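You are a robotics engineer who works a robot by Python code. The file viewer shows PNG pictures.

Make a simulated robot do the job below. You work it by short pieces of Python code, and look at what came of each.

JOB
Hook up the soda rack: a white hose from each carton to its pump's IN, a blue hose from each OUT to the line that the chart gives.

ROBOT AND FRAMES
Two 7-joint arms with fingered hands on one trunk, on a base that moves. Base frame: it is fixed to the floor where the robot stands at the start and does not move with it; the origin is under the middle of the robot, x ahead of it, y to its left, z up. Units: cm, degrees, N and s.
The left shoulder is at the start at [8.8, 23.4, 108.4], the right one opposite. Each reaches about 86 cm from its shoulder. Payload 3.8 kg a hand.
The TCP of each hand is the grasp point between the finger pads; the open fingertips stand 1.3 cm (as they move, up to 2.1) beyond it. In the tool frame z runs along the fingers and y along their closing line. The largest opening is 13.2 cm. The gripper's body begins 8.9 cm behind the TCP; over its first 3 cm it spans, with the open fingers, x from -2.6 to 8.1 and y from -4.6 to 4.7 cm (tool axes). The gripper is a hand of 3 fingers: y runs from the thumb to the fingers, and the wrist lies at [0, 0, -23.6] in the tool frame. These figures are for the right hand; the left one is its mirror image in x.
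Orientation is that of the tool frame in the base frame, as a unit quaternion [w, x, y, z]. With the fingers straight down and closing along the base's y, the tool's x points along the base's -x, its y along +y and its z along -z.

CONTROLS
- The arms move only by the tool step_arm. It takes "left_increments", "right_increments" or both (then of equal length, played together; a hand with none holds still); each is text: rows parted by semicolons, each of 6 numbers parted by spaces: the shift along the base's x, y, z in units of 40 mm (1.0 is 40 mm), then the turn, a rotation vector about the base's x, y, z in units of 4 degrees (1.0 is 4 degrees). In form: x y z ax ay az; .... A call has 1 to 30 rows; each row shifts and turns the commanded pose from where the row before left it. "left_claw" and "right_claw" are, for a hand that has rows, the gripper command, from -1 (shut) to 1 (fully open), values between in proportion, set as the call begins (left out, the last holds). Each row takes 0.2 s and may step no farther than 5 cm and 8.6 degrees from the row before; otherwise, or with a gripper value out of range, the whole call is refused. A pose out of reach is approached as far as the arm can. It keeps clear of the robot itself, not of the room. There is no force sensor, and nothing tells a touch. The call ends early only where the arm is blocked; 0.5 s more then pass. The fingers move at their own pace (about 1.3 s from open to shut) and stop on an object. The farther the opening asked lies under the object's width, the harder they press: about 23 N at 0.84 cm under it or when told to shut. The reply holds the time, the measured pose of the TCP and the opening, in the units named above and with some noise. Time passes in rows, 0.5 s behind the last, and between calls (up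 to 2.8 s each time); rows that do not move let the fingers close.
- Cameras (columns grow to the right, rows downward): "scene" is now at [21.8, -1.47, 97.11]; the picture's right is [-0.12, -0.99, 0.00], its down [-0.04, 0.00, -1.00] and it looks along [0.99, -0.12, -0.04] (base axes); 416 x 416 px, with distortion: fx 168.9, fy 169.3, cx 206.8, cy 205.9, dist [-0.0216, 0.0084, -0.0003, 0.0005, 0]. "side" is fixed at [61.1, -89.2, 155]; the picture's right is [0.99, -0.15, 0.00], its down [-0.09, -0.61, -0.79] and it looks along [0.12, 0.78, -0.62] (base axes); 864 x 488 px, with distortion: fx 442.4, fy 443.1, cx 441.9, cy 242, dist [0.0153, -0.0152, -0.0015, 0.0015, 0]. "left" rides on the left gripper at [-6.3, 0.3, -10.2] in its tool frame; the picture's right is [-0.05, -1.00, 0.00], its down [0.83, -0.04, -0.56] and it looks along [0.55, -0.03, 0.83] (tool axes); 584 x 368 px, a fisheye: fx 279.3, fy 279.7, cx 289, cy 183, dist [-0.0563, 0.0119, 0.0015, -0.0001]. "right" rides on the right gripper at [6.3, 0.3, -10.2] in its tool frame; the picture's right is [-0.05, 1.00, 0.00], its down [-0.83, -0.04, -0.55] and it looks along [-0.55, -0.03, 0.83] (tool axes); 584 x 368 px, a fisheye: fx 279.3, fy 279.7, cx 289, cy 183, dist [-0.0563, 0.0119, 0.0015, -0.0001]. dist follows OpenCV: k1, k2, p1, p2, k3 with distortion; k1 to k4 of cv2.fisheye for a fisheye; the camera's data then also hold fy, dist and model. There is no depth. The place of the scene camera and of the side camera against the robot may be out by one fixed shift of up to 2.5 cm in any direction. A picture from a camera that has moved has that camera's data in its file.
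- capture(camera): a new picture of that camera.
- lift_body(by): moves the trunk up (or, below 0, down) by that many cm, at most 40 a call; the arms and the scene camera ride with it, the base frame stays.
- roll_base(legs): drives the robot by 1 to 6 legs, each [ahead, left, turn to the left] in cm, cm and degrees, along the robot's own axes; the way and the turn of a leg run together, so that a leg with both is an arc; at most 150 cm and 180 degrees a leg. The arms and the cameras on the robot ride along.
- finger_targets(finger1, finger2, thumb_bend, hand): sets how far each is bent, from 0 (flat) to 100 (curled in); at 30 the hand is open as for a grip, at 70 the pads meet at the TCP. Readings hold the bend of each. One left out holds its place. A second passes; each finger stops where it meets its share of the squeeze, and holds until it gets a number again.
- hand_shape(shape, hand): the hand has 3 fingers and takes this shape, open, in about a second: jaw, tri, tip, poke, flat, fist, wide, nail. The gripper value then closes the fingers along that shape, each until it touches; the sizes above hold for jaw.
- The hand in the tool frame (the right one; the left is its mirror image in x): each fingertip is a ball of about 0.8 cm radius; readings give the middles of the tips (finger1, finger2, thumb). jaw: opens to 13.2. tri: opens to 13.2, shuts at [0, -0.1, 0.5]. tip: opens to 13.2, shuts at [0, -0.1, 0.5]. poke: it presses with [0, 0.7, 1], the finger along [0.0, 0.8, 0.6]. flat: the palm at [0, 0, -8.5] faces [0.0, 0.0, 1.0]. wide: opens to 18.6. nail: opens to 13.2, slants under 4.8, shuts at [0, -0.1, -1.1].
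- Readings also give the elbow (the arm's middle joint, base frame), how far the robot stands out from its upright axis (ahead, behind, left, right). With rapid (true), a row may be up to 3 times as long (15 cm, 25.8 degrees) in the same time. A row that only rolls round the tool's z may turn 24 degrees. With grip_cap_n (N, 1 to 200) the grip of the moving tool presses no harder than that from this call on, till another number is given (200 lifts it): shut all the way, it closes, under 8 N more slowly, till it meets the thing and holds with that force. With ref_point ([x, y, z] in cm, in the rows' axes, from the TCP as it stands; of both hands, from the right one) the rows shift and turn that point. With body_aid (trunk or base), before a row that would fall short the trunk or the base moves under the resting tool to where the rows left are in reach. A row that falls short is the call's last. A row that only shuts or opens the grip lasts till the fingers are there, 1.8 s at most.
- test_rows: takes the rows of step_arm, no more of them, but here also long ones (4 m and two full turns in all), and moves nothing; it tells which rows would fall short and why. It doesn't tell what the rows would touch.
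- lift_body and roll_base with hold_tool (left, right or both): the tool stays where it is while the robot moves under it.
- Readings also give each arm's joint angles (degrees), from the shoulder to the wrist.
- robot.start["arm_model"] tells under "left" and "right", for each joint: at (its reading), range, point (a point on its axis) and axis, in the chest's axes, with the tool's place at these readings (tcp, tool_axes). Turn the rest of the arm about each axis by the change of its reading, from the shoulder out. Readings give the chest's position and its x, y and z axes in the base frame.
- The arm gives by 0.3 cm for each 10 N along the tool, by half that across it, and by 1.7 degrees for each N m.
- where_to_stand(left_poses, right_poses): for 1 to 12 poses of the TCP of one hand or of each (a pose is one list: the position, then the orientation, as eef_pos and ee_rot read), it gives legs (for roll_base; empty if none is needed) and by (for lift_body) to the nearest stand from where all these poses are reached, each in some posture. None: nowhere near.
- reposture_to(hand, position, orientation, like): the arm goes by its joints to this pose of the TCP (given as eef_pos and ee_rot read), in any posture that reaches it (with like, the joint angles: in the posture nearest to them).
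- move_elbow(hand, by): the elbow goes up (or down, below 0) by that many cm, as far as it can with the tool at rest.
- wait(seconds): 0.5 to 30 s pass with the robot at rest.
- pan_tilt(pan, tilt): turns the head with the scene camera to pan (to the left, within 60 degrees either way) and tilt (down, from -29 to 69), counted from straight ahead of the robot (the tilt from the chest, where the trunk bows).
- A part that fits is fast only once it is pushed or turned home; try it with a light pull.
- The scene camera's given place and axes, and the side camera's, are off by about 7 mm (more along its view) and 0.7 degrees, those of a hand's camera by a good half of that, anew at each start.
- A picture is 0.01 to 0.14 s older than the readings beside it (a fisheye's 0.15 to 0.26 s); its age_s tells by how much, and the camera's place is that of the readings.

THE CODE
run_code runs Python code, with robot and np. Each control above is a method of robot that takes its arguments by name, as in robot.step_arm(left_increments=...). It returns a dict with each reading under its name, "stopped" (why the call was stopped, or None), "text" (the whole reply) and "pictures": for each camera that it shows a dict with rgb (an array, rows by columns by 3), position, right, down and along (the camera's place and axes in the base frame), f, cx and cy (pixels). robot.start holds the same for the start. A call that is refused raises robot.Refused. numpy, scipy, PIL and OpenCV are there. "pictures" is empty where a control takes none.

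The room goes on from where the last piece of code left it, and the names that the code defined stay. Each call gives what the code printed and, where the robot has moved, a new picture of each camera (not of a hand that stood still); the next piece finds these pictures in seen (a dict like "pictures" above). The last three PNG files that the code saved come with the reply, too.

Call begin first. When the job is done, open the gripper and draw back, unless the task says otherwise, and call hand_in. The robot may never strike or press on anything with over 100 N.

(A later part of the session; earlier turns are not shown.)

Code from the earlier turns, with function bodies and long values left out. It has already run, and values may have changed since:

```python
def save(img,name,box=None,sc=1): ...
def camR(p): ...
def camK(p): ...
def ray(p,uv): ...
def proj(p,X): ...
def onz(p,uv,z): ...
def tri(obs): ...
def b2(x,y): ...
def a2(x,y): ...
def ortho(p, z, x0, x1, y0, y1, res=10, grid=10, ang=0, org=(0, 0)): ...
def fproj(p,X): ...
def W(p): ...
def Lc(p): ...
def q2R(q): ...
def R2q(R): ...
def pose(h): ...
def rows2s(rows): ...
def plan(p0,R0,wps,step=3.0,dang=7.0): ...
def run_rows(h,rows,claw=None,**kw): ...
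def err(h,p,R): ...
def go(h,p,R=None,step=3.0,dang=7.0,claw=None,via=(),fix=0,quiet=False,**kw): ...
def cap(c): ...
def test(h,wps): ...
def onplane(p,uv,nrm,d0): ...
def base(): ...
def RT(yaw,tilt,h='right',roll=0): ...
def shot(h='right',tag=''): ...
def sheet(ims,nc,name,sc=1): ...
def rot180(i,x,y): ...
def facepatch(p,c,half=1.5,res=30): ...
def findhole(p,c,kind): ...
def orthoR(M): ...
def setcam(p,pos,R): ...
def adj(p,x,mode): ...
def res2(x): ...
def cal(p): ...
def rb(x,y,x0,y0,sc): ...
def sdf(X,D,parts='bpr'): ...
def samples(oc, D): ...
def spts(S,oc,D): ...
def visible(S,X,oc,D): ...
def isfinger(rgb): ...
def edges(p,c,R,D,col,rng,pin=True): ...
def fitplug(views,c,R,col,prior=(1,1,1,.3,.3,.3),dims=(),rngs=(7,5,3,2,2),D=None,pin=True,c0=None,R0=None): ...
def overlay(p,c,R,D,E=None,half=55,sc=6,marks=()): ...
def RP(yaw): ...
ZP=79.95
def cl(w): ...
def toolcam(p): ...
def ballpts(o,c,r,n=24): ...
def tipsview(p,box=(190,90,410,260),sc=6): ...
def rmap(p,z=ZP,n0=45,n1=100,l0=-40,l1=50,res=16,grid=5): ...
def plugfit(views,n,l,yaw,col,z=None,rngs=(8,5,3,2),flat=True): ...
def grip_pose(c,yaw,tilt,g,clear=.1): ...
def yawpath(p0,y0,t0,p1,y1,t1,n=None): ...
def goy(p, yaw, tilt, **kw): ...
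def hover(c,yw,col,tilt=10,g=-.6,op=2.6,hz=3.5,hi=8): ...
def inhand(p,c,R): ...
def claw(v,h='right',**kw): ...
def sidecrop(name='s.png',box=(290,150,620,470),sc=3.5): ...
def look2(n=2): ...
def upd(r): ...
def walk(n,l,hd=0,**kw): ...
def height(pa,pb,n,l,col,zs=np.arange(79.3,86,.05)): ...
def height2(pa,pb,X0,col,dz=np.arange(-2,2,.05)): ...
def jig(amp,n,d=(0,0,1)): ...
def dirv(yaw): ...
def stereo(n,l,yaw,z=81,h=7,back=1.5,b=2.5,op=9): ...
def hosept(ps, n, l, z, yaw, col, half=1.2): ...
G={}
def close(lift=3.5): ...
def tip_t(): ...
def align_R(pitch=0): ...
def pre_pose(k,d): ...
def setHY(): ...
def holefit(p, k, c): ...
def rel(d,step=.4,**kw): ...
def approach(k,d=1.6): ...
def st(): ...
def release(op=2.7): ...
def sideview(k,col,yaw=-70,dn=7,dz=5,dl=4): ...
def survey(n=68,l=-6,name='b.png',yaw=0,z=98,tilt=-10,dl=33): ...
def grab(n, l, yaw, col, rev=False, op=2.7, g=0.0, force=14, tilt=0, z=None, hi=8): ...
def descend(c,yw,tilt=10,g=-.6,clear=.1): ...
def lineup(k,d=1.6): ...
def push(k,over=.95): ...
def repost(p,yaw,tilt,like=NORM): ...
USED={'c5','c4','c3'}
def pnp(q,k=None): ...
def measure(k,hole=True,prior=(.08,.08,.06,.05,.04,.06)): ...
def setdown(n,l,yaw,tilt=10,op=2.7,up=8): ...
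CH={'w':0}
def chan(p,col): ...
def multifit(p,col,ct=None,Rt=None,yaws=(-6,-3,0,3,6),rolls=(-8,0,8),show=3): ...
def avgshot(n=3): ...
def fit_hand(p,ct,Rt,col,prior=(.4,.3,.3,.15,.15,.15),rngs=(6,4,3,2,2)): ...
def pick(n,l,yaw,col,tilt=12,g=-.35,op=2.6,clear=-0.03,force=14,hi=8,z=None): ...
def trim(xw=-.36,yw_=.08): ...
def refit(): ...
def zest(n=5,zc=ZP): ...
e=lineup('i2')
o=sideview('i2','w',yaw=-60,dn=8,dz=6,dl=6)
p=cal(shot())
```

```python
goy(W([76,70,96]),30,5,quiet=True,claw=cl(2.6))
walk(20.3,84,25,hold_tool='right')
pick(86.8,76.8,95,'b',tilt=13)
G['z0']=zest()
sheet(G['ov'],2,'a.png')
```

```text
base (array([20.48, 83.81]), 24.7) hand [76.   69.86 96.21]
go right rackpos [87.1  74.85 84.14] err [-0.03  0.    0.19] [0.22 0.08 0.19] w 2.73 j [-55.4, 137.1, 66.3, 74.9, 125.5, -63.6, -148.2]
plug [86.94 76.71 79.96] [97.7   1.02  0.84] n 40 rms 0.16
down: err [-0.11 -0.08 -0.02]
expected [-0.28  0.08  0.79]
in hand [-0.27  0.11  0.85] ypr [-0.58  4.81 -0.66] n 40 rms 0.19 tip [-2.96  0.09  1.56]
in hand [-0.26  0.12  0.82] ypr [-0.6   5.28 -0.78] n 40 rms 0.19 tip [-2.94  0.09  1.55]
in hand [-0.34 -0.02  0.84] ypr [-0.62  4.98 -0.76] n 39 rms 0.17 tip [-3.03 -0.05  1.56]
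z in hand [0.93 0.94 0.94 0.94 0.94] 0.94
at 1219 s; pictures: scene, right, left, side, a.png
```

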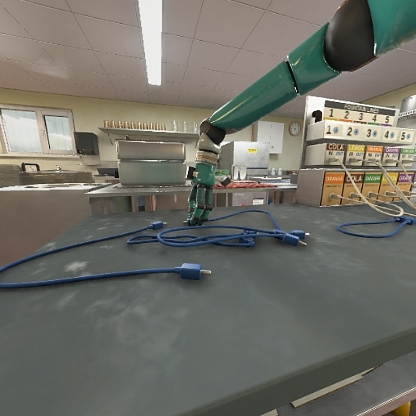

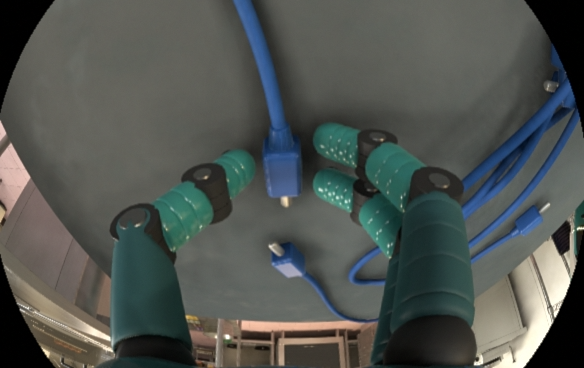

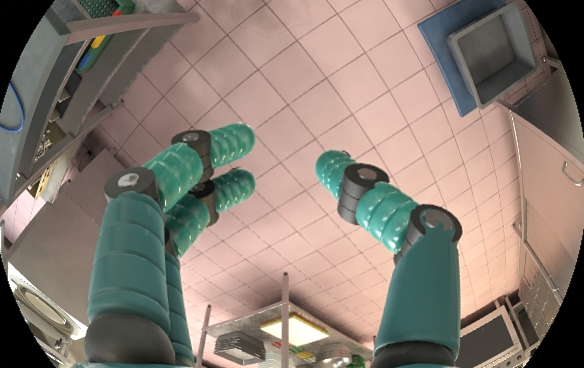

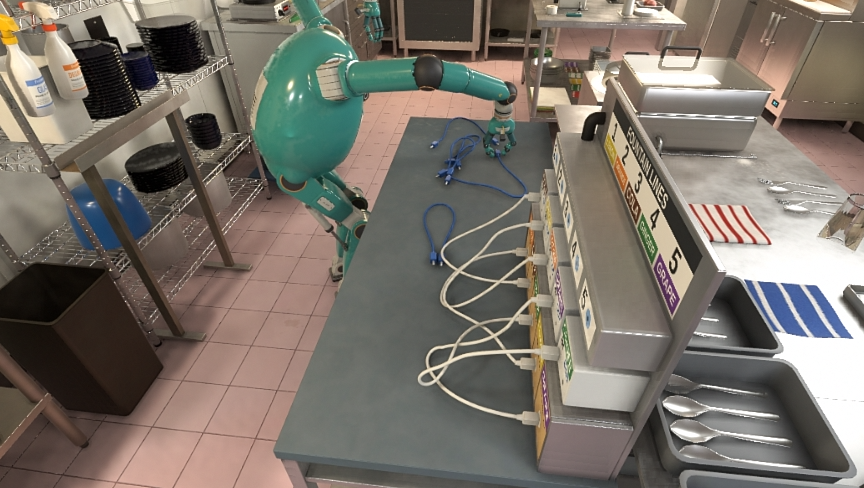

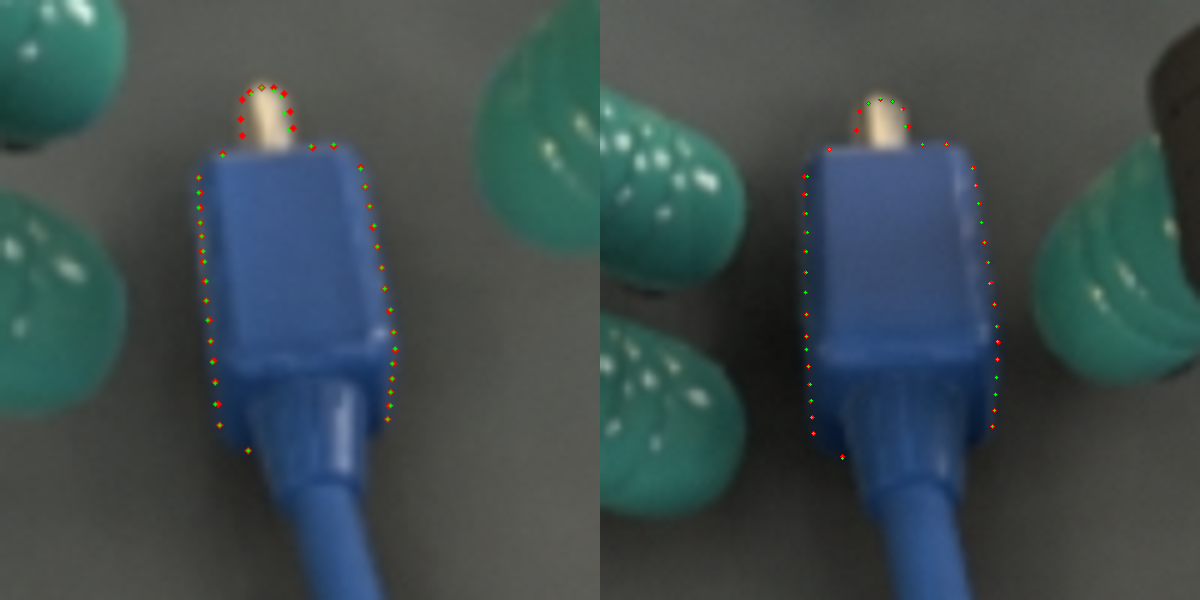

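```python
G['z0']=.87
close(4)
ims=[]
goy(W([86,70,96]),70,15,step=2,quiet=True);ims.append(cap('scene')['rgb'])
goy(W([82,60,110]),30,35,step=1.5,quiet=True);ims.append(cap('scene')['rgb'])
goy(W([79,54,124]),5,55,step=1.5,quiet=True);ims.append(cap('scene')['rgb'])
goy(W([78,52,140]),0,72,step=1.2);upd(robot.wait(seconds=1));ims.append(cap('scene')['rgb'])
sheet([i[20:300,140:400] for i in ims],4,'b.png',1.8)
```

```text
w 1.42
in hand [-0.41  0.07  0.88] ypr [-0.41  4.01 -1.53] n 29 rms 0.18 tip [-3.11  0.05  1.55]
w 1.42
in hand [-0.4   0.08  0.87] ypr [-0.19  2.87 -0.71] n 33 rms 0.18 tip [-3.11  0.07  1.49]
go right rackpos [ 78.01  52.26 140.  ] err [-0.08 -0.25 -0.  ] [ 0.02  0.03 -0.05] w 1.34 j [-3.6, 112.0, 107.3, 93.0, 65.1, -105.9, -61.9]
at 1235 s; pictures: scene, right, side, a.png, b.png
```

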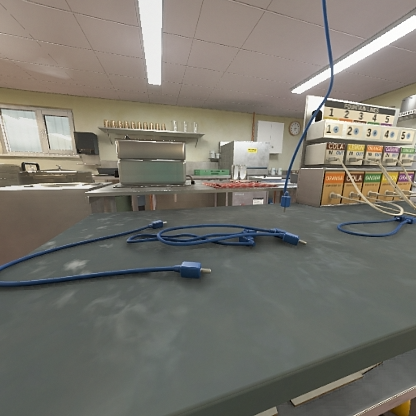

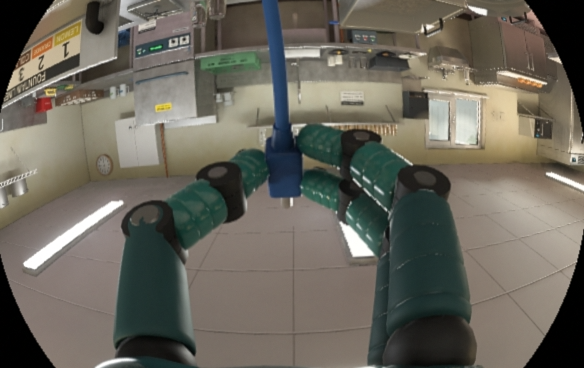

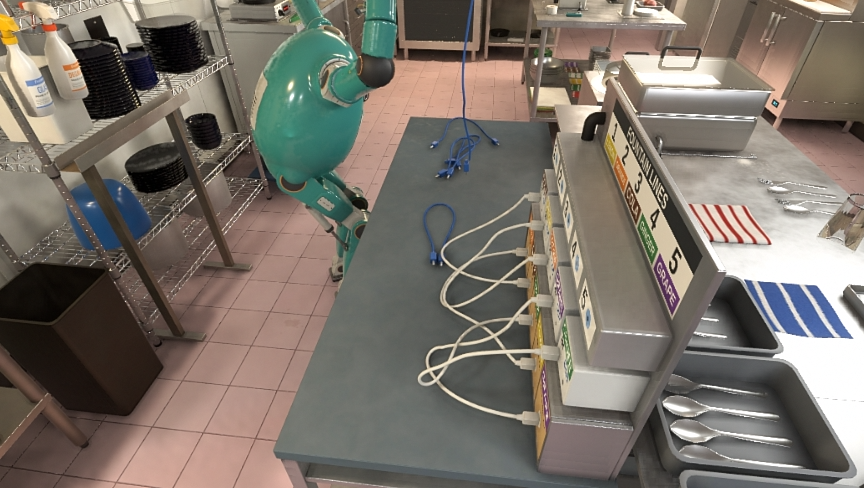

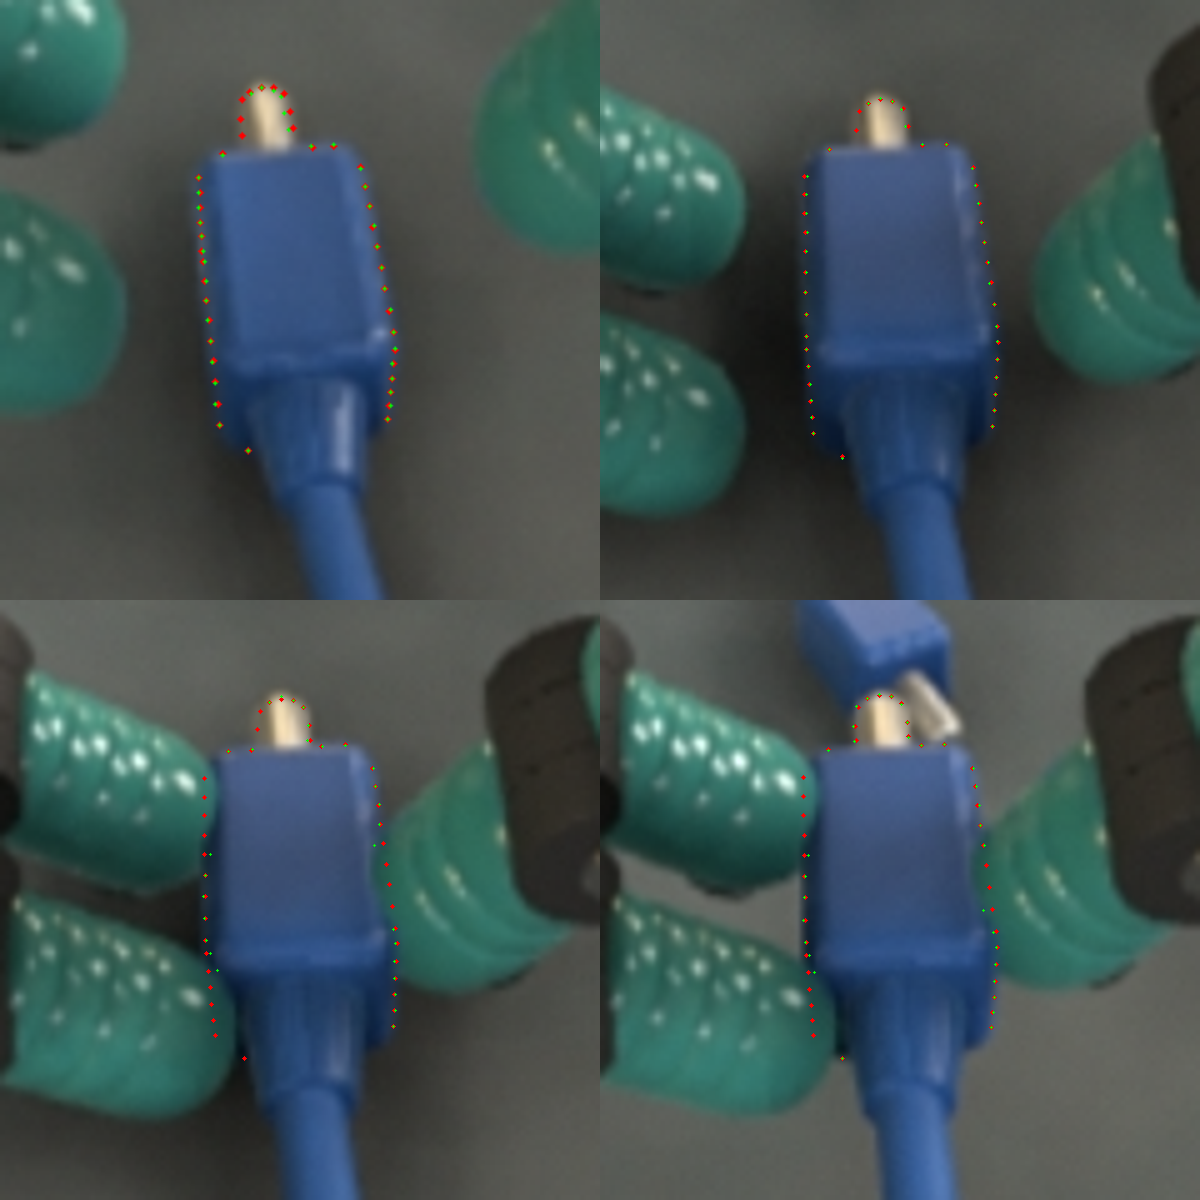

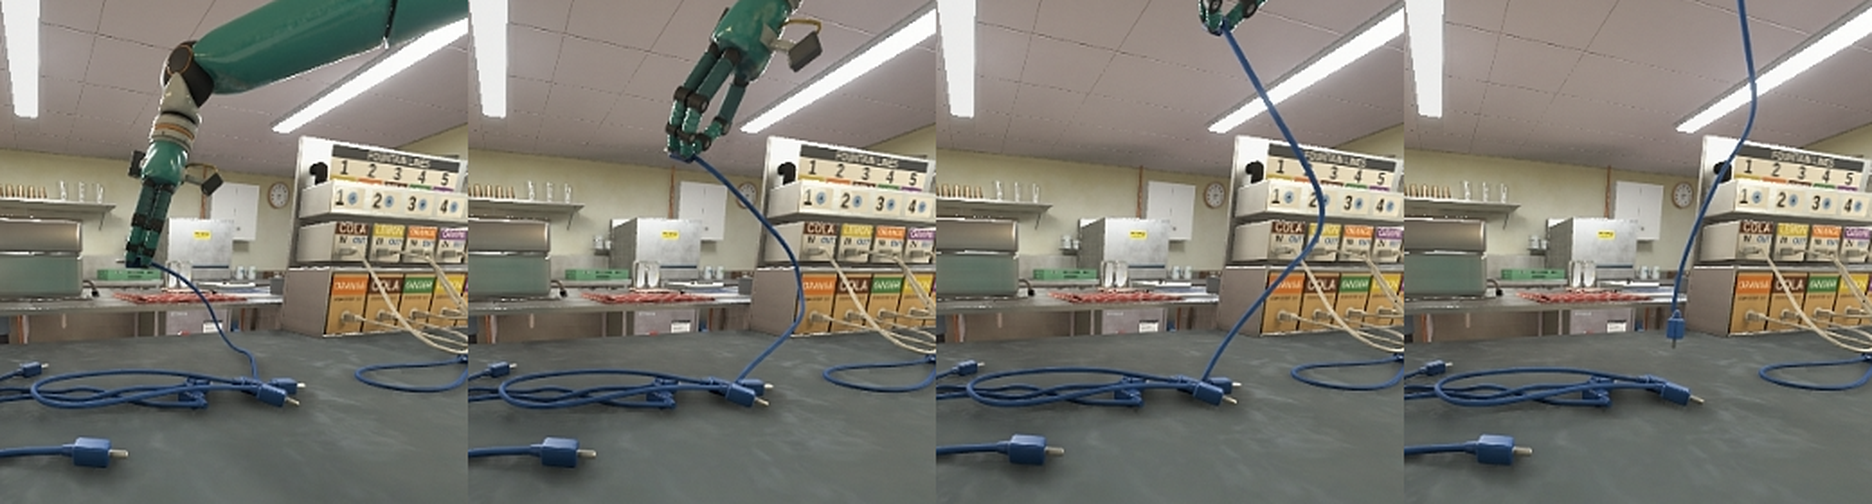

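```python
goy(W([80,60,141]),0,72,step=1,quiet=True)
r=walk(19.5,58,25)
upd(robot.wait(seconds=2))
goy(W([83,45,140]),0,72,step=1)
upd(robot.wait(seconds=4))
ims=[cap('scene')['rgb']]
goy(W([84,44,134]),0,70,step=1,quiet=True);ims.append(cap('scene')['rgb'])
goy(W([85,35,129]),0,62,step=1.2,quiet=True);ims.append(cap('scene')['rgb'])
goy(W([85,24,120]),0,48,step=1.2);ims.append(cap('scene')['rgb'])
goy(W([85,17,109]),0,25,step=1.2);ims.append(cap('scene')['rgb'])
sheet([i[60:300,140:380] for i in ims],5,'b.png',1.6)
```

```text
base (array([20.16, 57.99]), 25.0) hand [ 79.38  34.   140.83]
go right rackpos [ 83.08  44.91 139.96] err [-0.06  0.11  0.04] [-0.02  0.03  0.2 ] w 1.34 j [-10.3, 132.6, 96.3, 88.3, 62.9, -97.4, -40.1]
go right rackpos [ 85.07  23.98 119.96] err [-0.06  0.04  0.04] [0.03 0.21 0.27] w 1.32 j [-21.0, 99.4, 94.6, 96.0, 77.8, -95.3, -58.7]
go right rackpos [ 84.85  17.22 108.95] err [ 0.09 -0.26  0.05] [-0.24 -0.17  0.08] w 1.33 j [-25.1, 98.5, 84.3, 80.7, 86.9, -99.9, -71.9]
at 1262 s; pictures: scene, right, left, side, b.png
```

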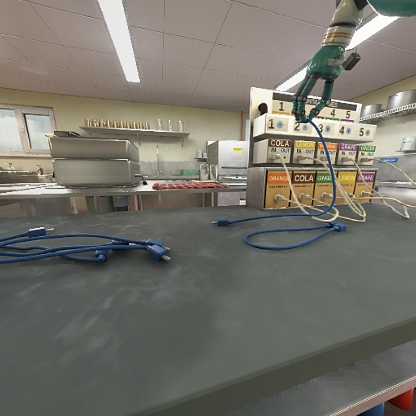

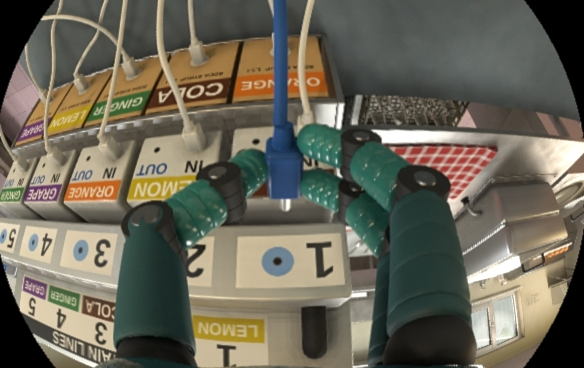

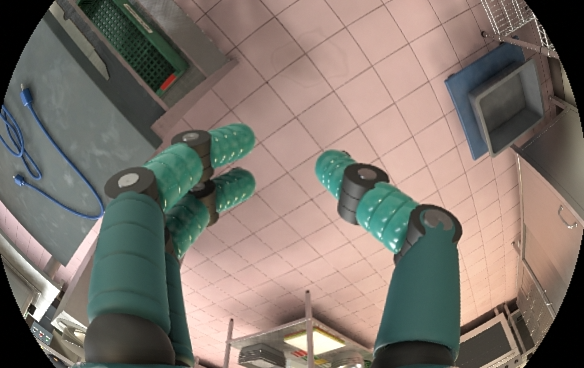

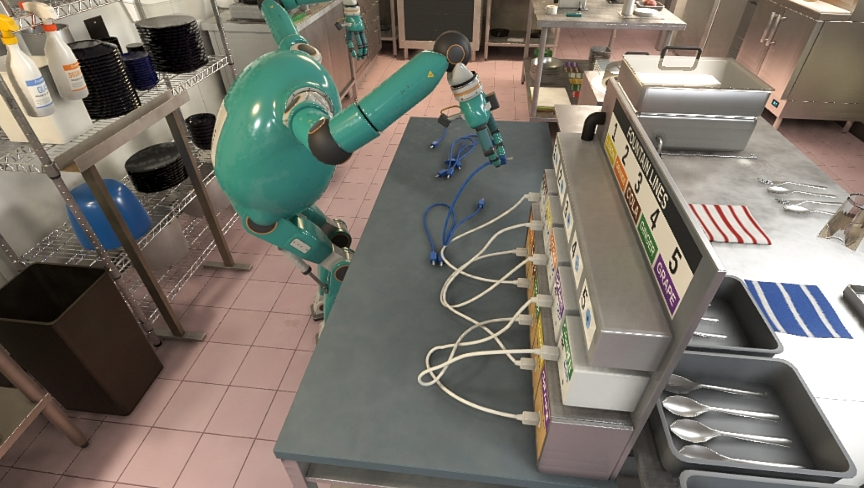

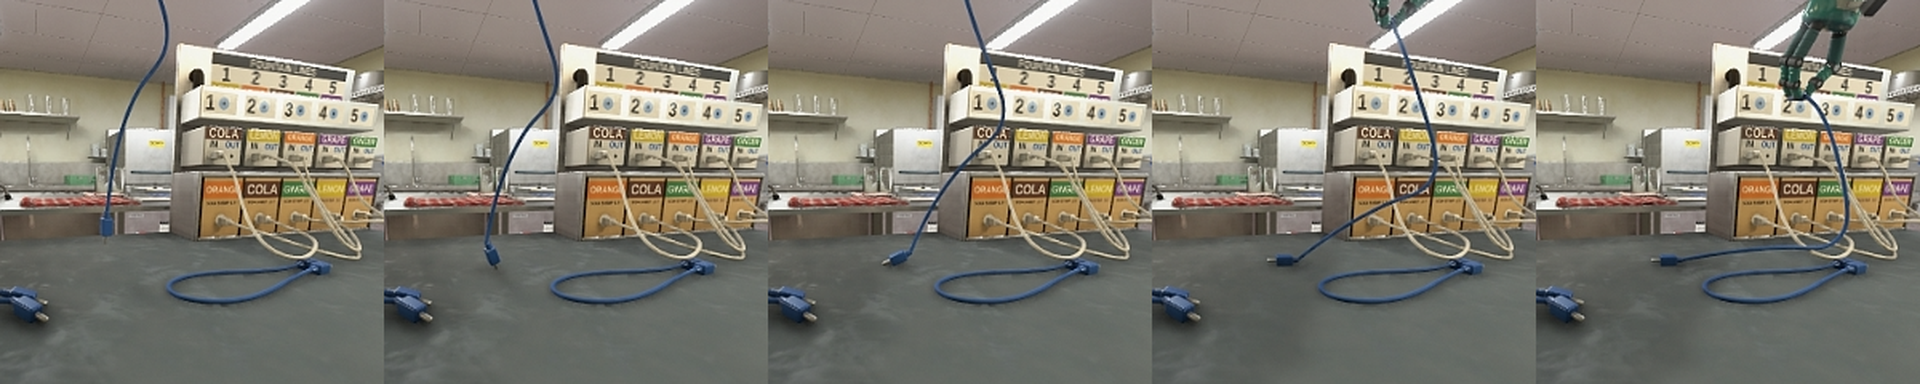

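```python
goy(W([85,15,105]),0,14,step=1.2,quiet=True)
walk(20.5,38,25,hold_tool='right')
goy(W([86,14,99.8]),0,12,step=1.2)
o=refit();save(o,'a.png')
e=lineup('o1');print(e);save(G['im'],'b.png')
```

```text
base (array([20.08, 38.05]), 24.9) hand [ 84.87  15.07 104.87]
go right rackpos [85.93 14.2  99.86] err [ 0.02 -0.21 -0.06] [-0.3  -0.03  0.18] w 1.33 j [-29.9, 115.4, 67.6, 87.1, 101.8, -88.5, -50.2]
in hand [-0.47  0.04  0.88] ypr [-3.63 -0.79 -1.44] n 33 rms 0.22 tip [-3.21 -0.13  1.33]
in hand [-0.48  0.05  0.87] ypr [-3.53 -0.93 -1.57] n 31 rms 0.23 tip [-3.22 -0.12  1.31]
go right rackpos [90.82 13.76 99.08] err [0.19 0.1  0.12] [ 0.2   0.01 -0.21] w 1.33 j [-35.2, 125.4, 64.4, 68.2, 108.8, -85.8, -65.1]
in hand [-0.49  0.05  0.87] ypr [-3.14 -1.28 -1.62] n 31 rms 0.23 tip [-3.23 -0.1   1.29]
pnp ['o3', 'o1'] shift [-0.01 -0.04 -0.09] res 0.03
tip - hole [-1.88 -0.14 -0.12] axis yaw 0.6 pitch 0.6 w 1.33
in hand [-0.51  0.06  0.87] ypr [-2.75 -1.43 -1.42] n 26 rms 0.22 tip [-3.25 -0.08  1.28]
pnp ['o3', 'o1'] shift [ 0.14 -0.05  0.04] res 0.02
tip - hole [-1.37  0.04 -0.03] axis yaw 1.0 pitch 0.1 w 1.33
[-1.37  0.04 -0.03]
at 1274 s; pictures: scene, right, left, side, a.png, b.png
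```

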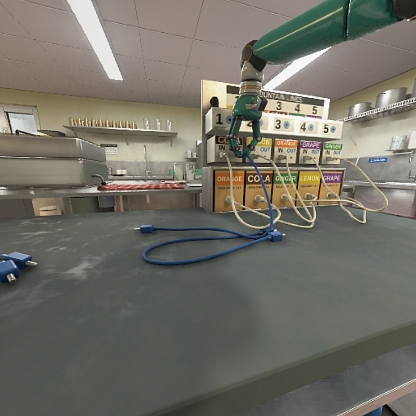

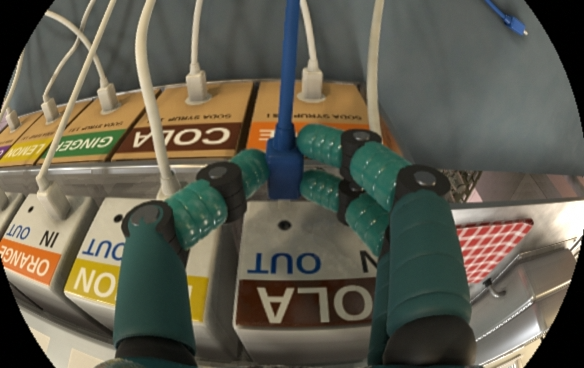

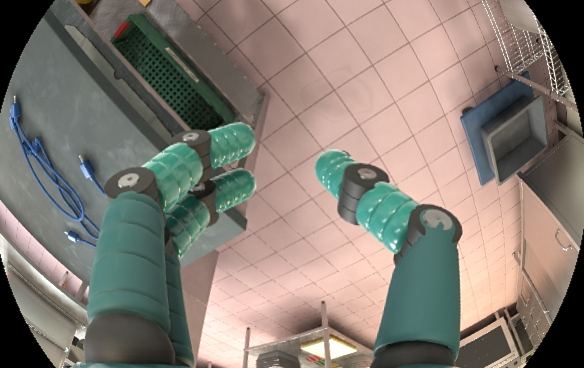

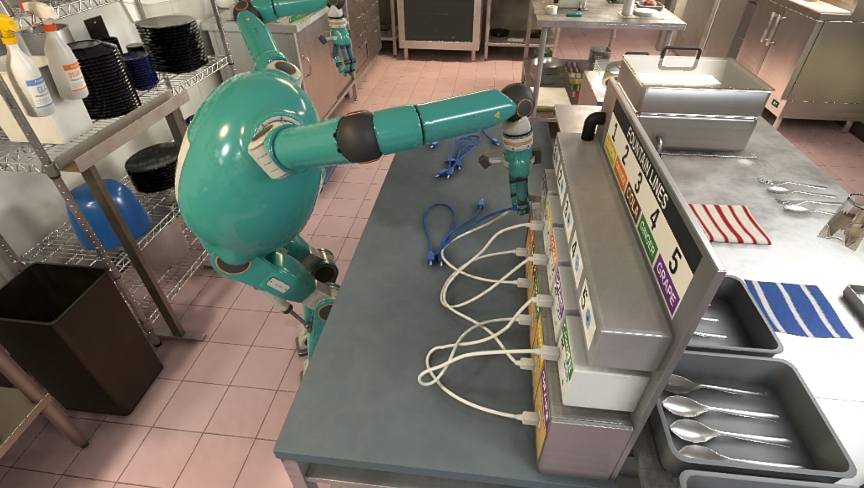

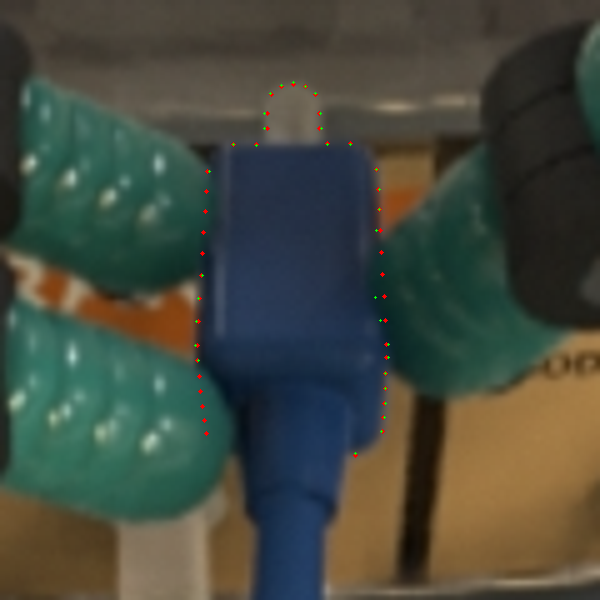

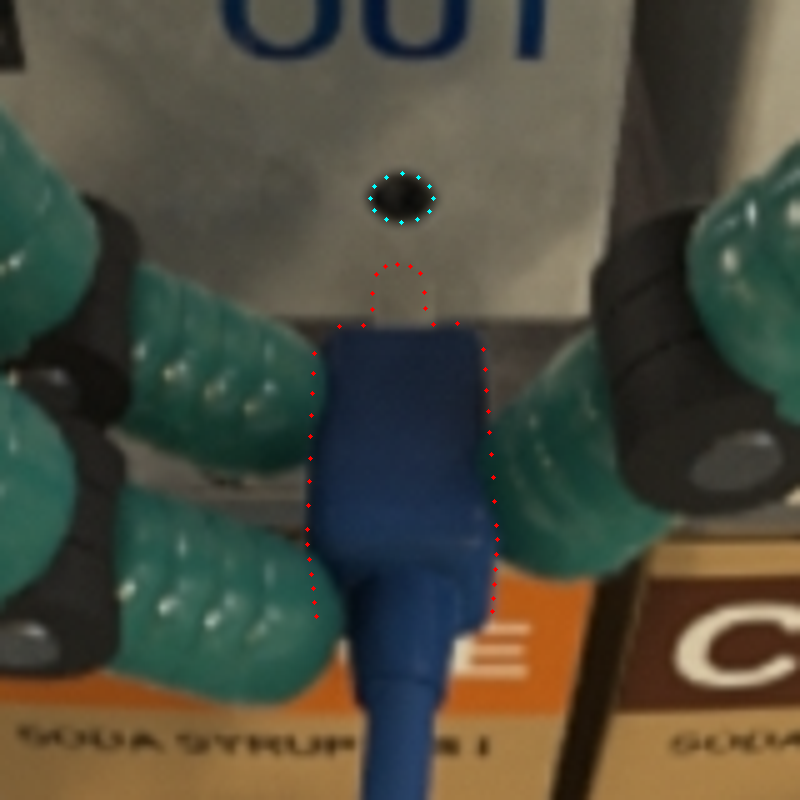

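```python
G['e'][1]=0
ok=push('o1');print(ok)
if ok:
    USED.add('o1');release(2.2)
```

```text
in hand [-0.47  0.13  0.87] ypr [-1.9  -0.91 -2.39] n 31 rms 0.21 tip [-3.21  0.04  1.31]
pnp ['o2', 'o3'] shift [-0.02  0.06 -0.05] res 0.01
tip - hole [0.79 0.07 0.01] axis yaw 1.9 pitch -0.6 w 1.38
tcp [94.29 13.87 99.17] tilt 7.96 cam [ 86.52  13.69 108.55] w 1.39
in hand [-0.29  0.14  0.85] ypr [-2.05 -0.34 -2.56] n 27 rms 0.19 tip [-3.03  0.04  1.32]
pnp ['o2', 'o3'] shift [-0.03 -0.03 -0.04] res 0.02
tip - hole [ 1.41  0.1  -0.07] axis yaw 1.8 pitch -1.7 w 1.39
tcp [94.04 13.79 99.18] tilt 8.99 cam [ 86.17  13.64 108.33] w 1.34
in hand [-0.49  0.14  0.89] ypr [-2.68 -0.59 -2.55] n 28 rms 0.26 tip [-3.23  0.01  1.35]
pnp ['o2', 'o3'] shift [-0.05  0.   -0.03] res 0.01
tip - hole [ 1.37  0.07 -0.08] axis yaw 1.1 pitch -0.4 w 1.39
tcp [94.29 13.83 99.28] tilt 8.06 cam [ 86.51  13.64 108.48] w 1.42
depth in / home / pulled 0.79 1.41 1.37
True
at 1288 s; pictures: scene, right, side, c.png
```

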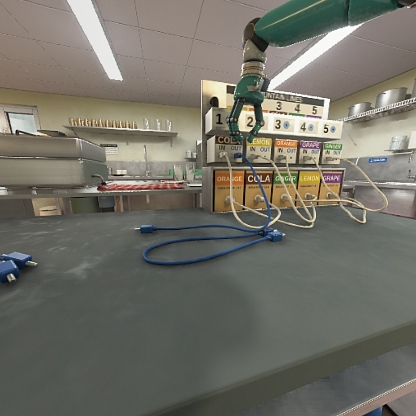

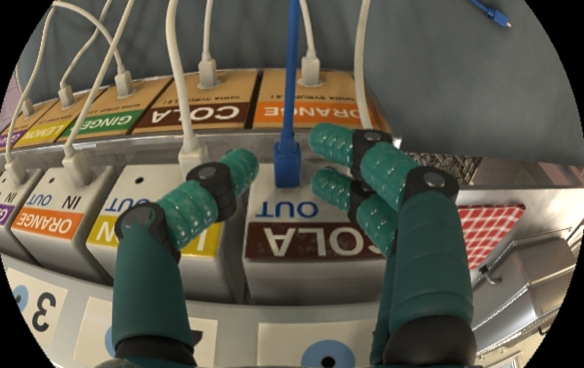

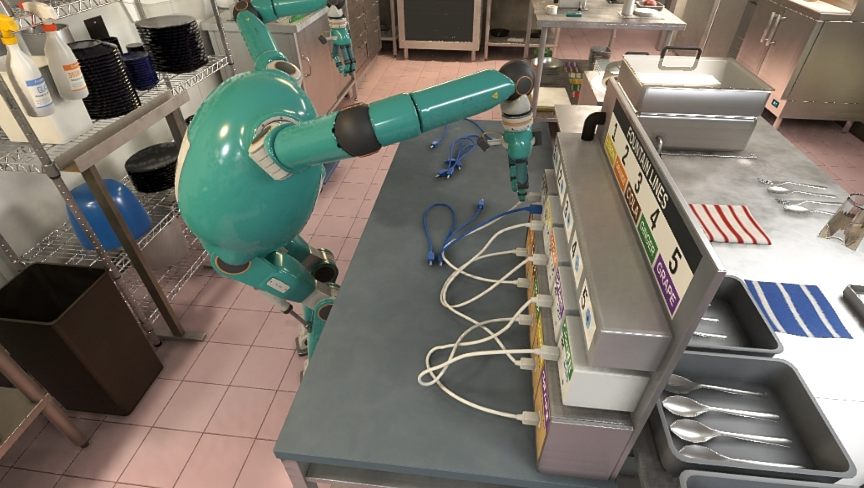

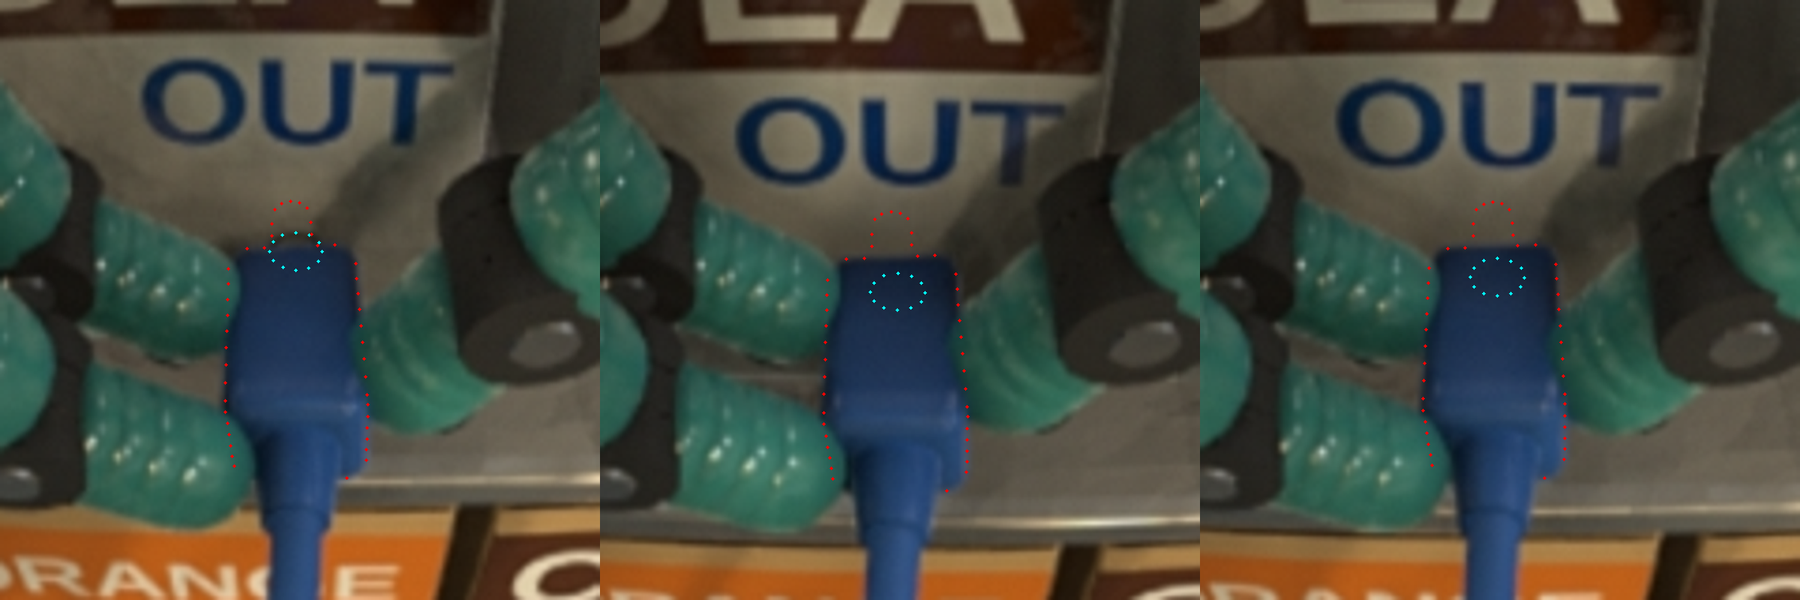

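```python
o=sideview('o1','b',yaw=-60,dn=8,dz=6,dl=6);save(o,'a.png')
goy(W([72,24,106]),0,0,quiet=True)
r=walk(17,78,25)
goy(W([68,64,90]),-30,-5,claw=1);p=cal(shot())
save(rmap(p,n0=60,n1=84,l0=50,l1=84,res=42),'c.png')
```

```text
seat o1 gap -0.06 [-1.3   0.02 -0.03] [-0.98  1.12 -2.97] n 32 rms 0.20
base (array([17.35, 77.87]), 25.1) hand [ 69.06  63.7  106.04]
go right rackpos [67.81 63.88 89.85] err [0.21 0.07 0.15] [-0.01 -0.2  -0.1 ] w 13.2 j [-29.4, 117.2, 57.6, 114.4, 113.0, -79.1, 3.1]
at 1300 s; pictures: scene, right, left, side, a.png, c.png
```

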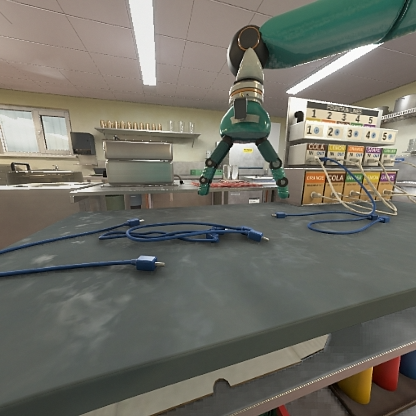

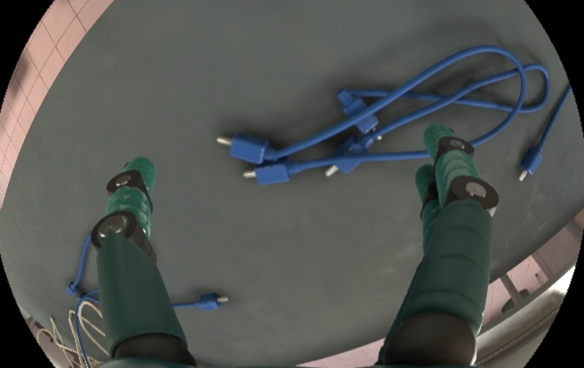

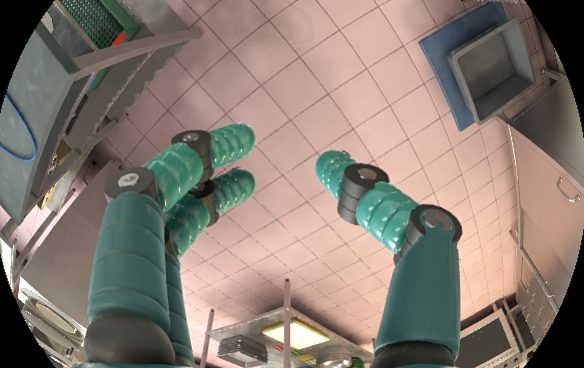

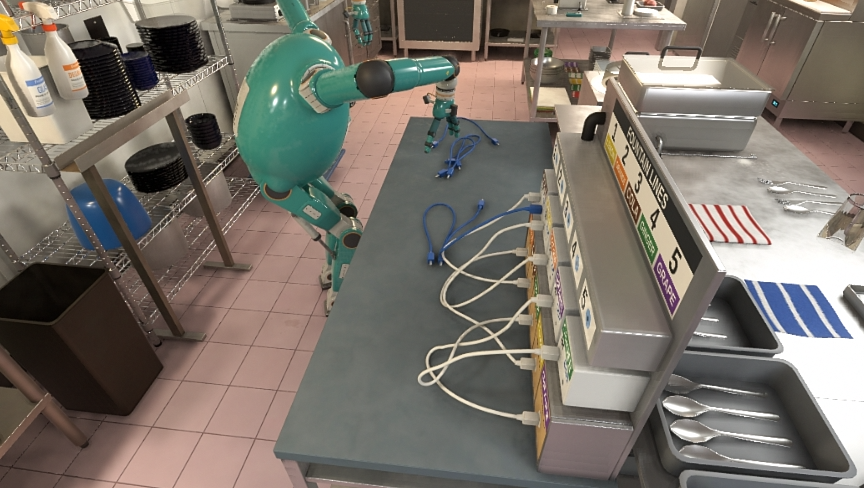

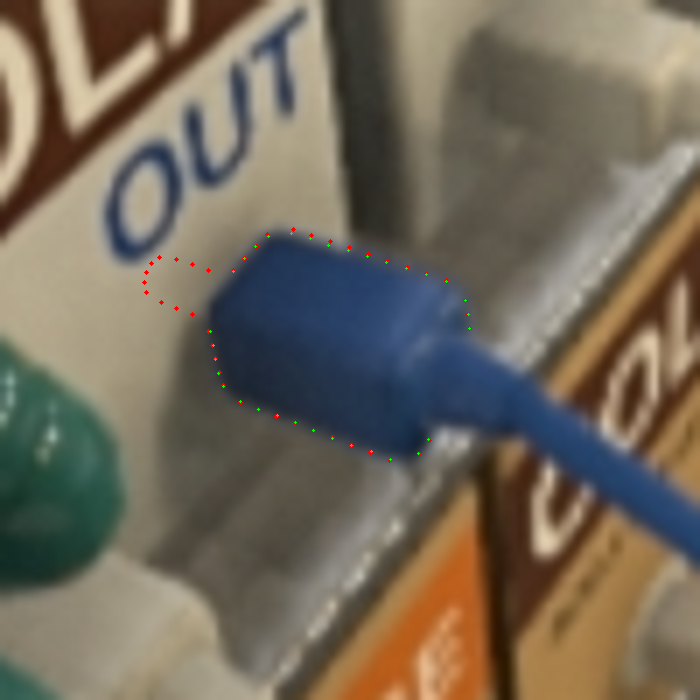

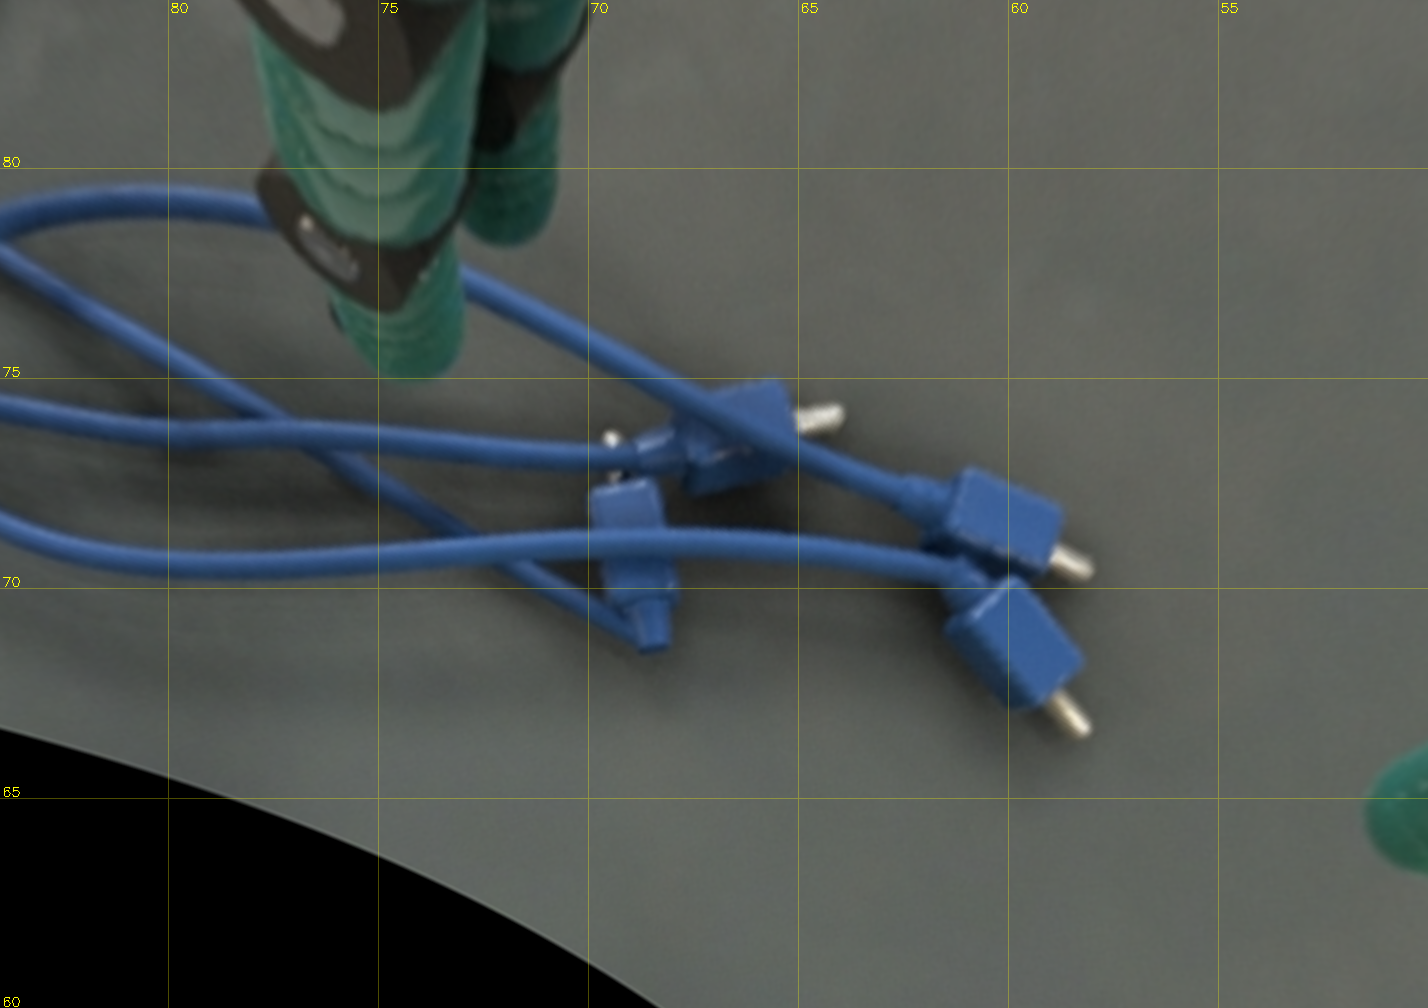

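```python
G['z0']=None
hy=37;c=W([68.6,59.8,ZP]);gp,gR=grip_pose(c,hy,0,0)
goy(gp+[0,0,8],hy,0,claw=cl(2.2),quiet=True)
goy(gp+[0,0,4]-1.5*W(dirv(hy)),hy,0,step=2,quiet=True)
p=cal(shot());c,Rp,y2,ov=plugfit([p],68.6,59.8,-143,'b',flat=False)
save(ov[0],'a.png',None,2)
c2,Rp2,y3,ov=plugfit([p],68.6,59.8,-143,'b');save(ov[0],'b.png',None,2)
```

```text
plug [68.67 59.96 80.08] [-137.5     7.02   -0.67] n 47 rms 0.17
plug [68.72 59.99 79.97] [-137.36    1.57   -1.03] n 47 rms 0.24
at 1304 s; pictures: scene, right, side, a.png, b.png
```

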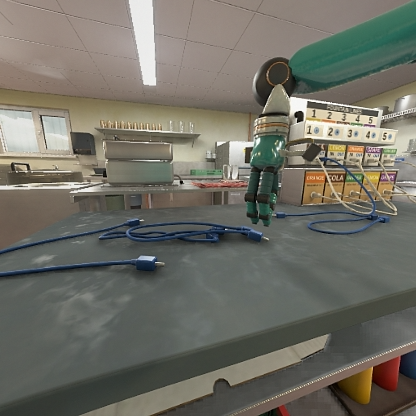

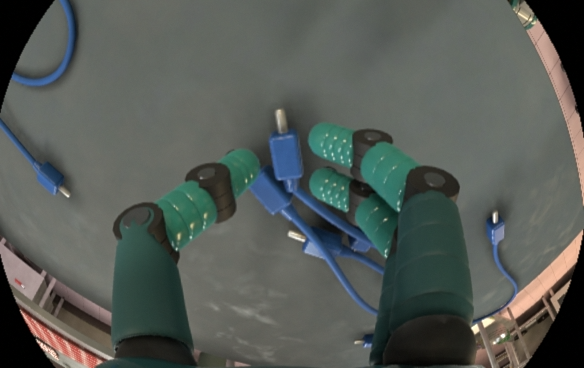

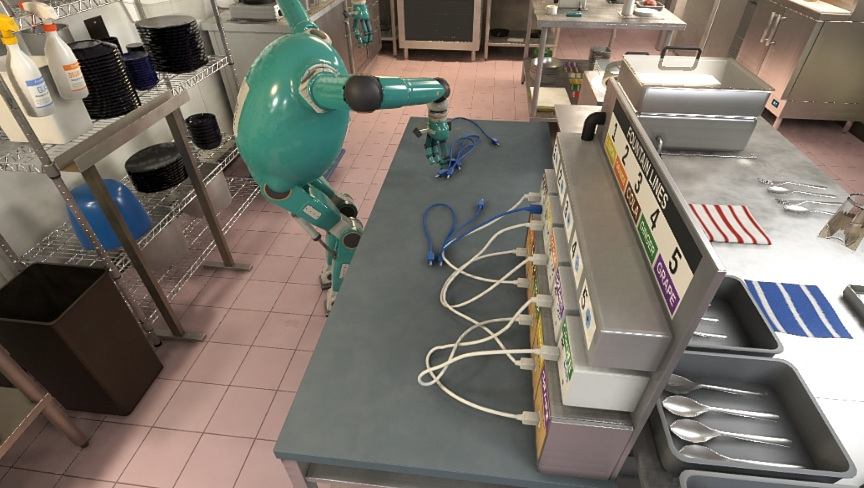

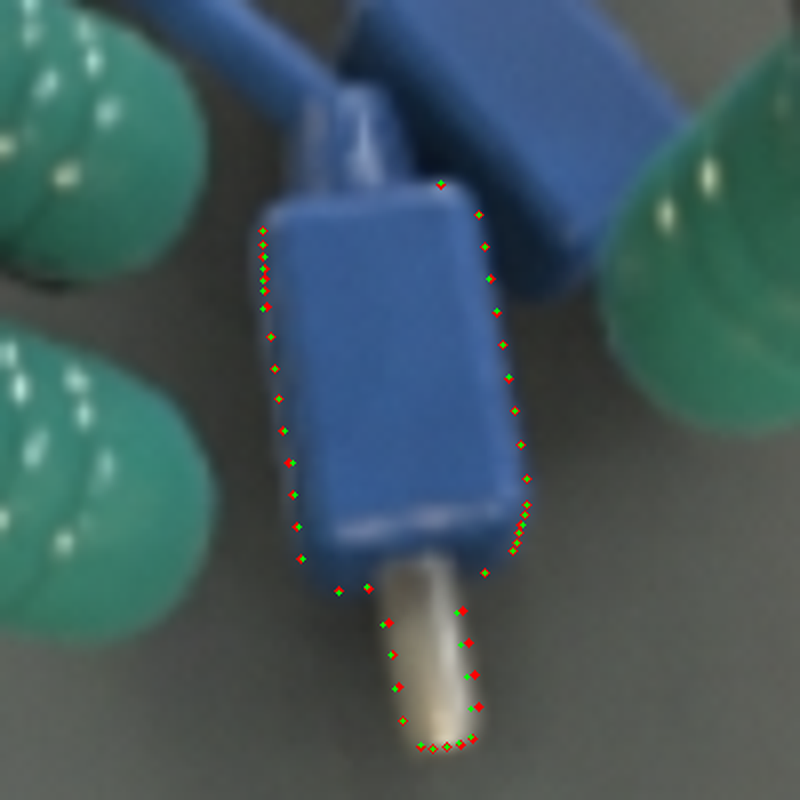

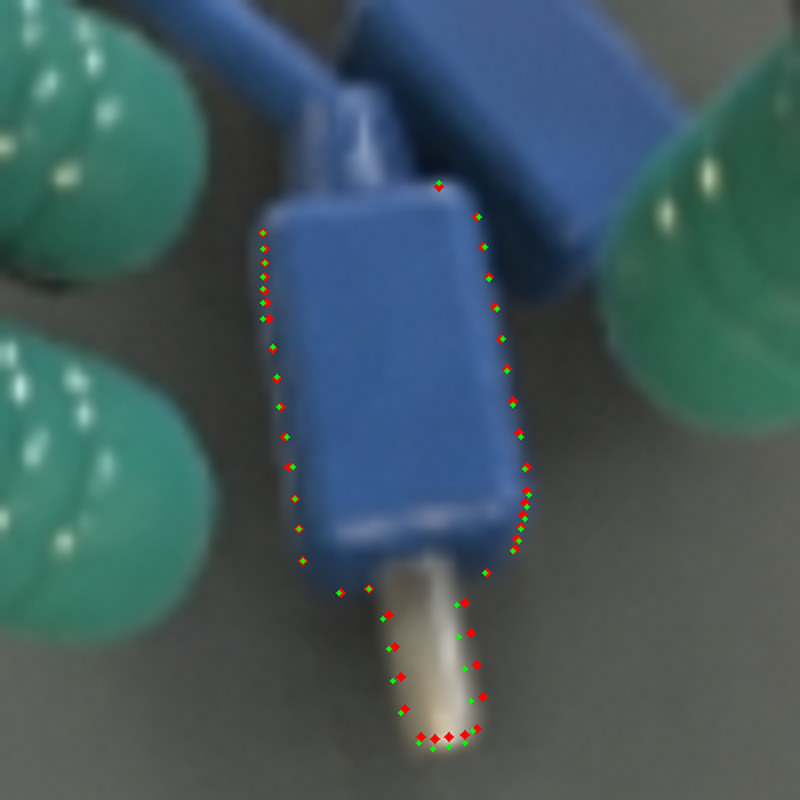

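```python
hy=42.5;c=W([68.7,60.0,ZP]);gp,gR=grip_pose(c,hy,0,-.15,.12)
a=W(dirv(hy))
goy(gp-3.2*a+[0,0,3],hy,0,step=1.5,quiet=True,fix=1)
goy(gp-3.2*a,hy,0,step=.7,quiet=True)
goy(gp,hy,0,step=.5)
p=shot();im1=tipsview(p,sc=4)
claw(-1,grip_cap_n=12);p=shot();print(p['w'])
sheet([im1,tipsview(p,sc=4)],2,'a.png')
```

```text
go right rackpos [68.48 59.67 80.61] err [ 0.21  0.1  -0.02] [ 0.03 -0.11 -0.11] w 2.27 j [-32.8, 115.8, 44.0, 118.5, 99.0, -64.5, -68.6]
1.45
at 1310 s; pictures: scene, right, side, a.png
```

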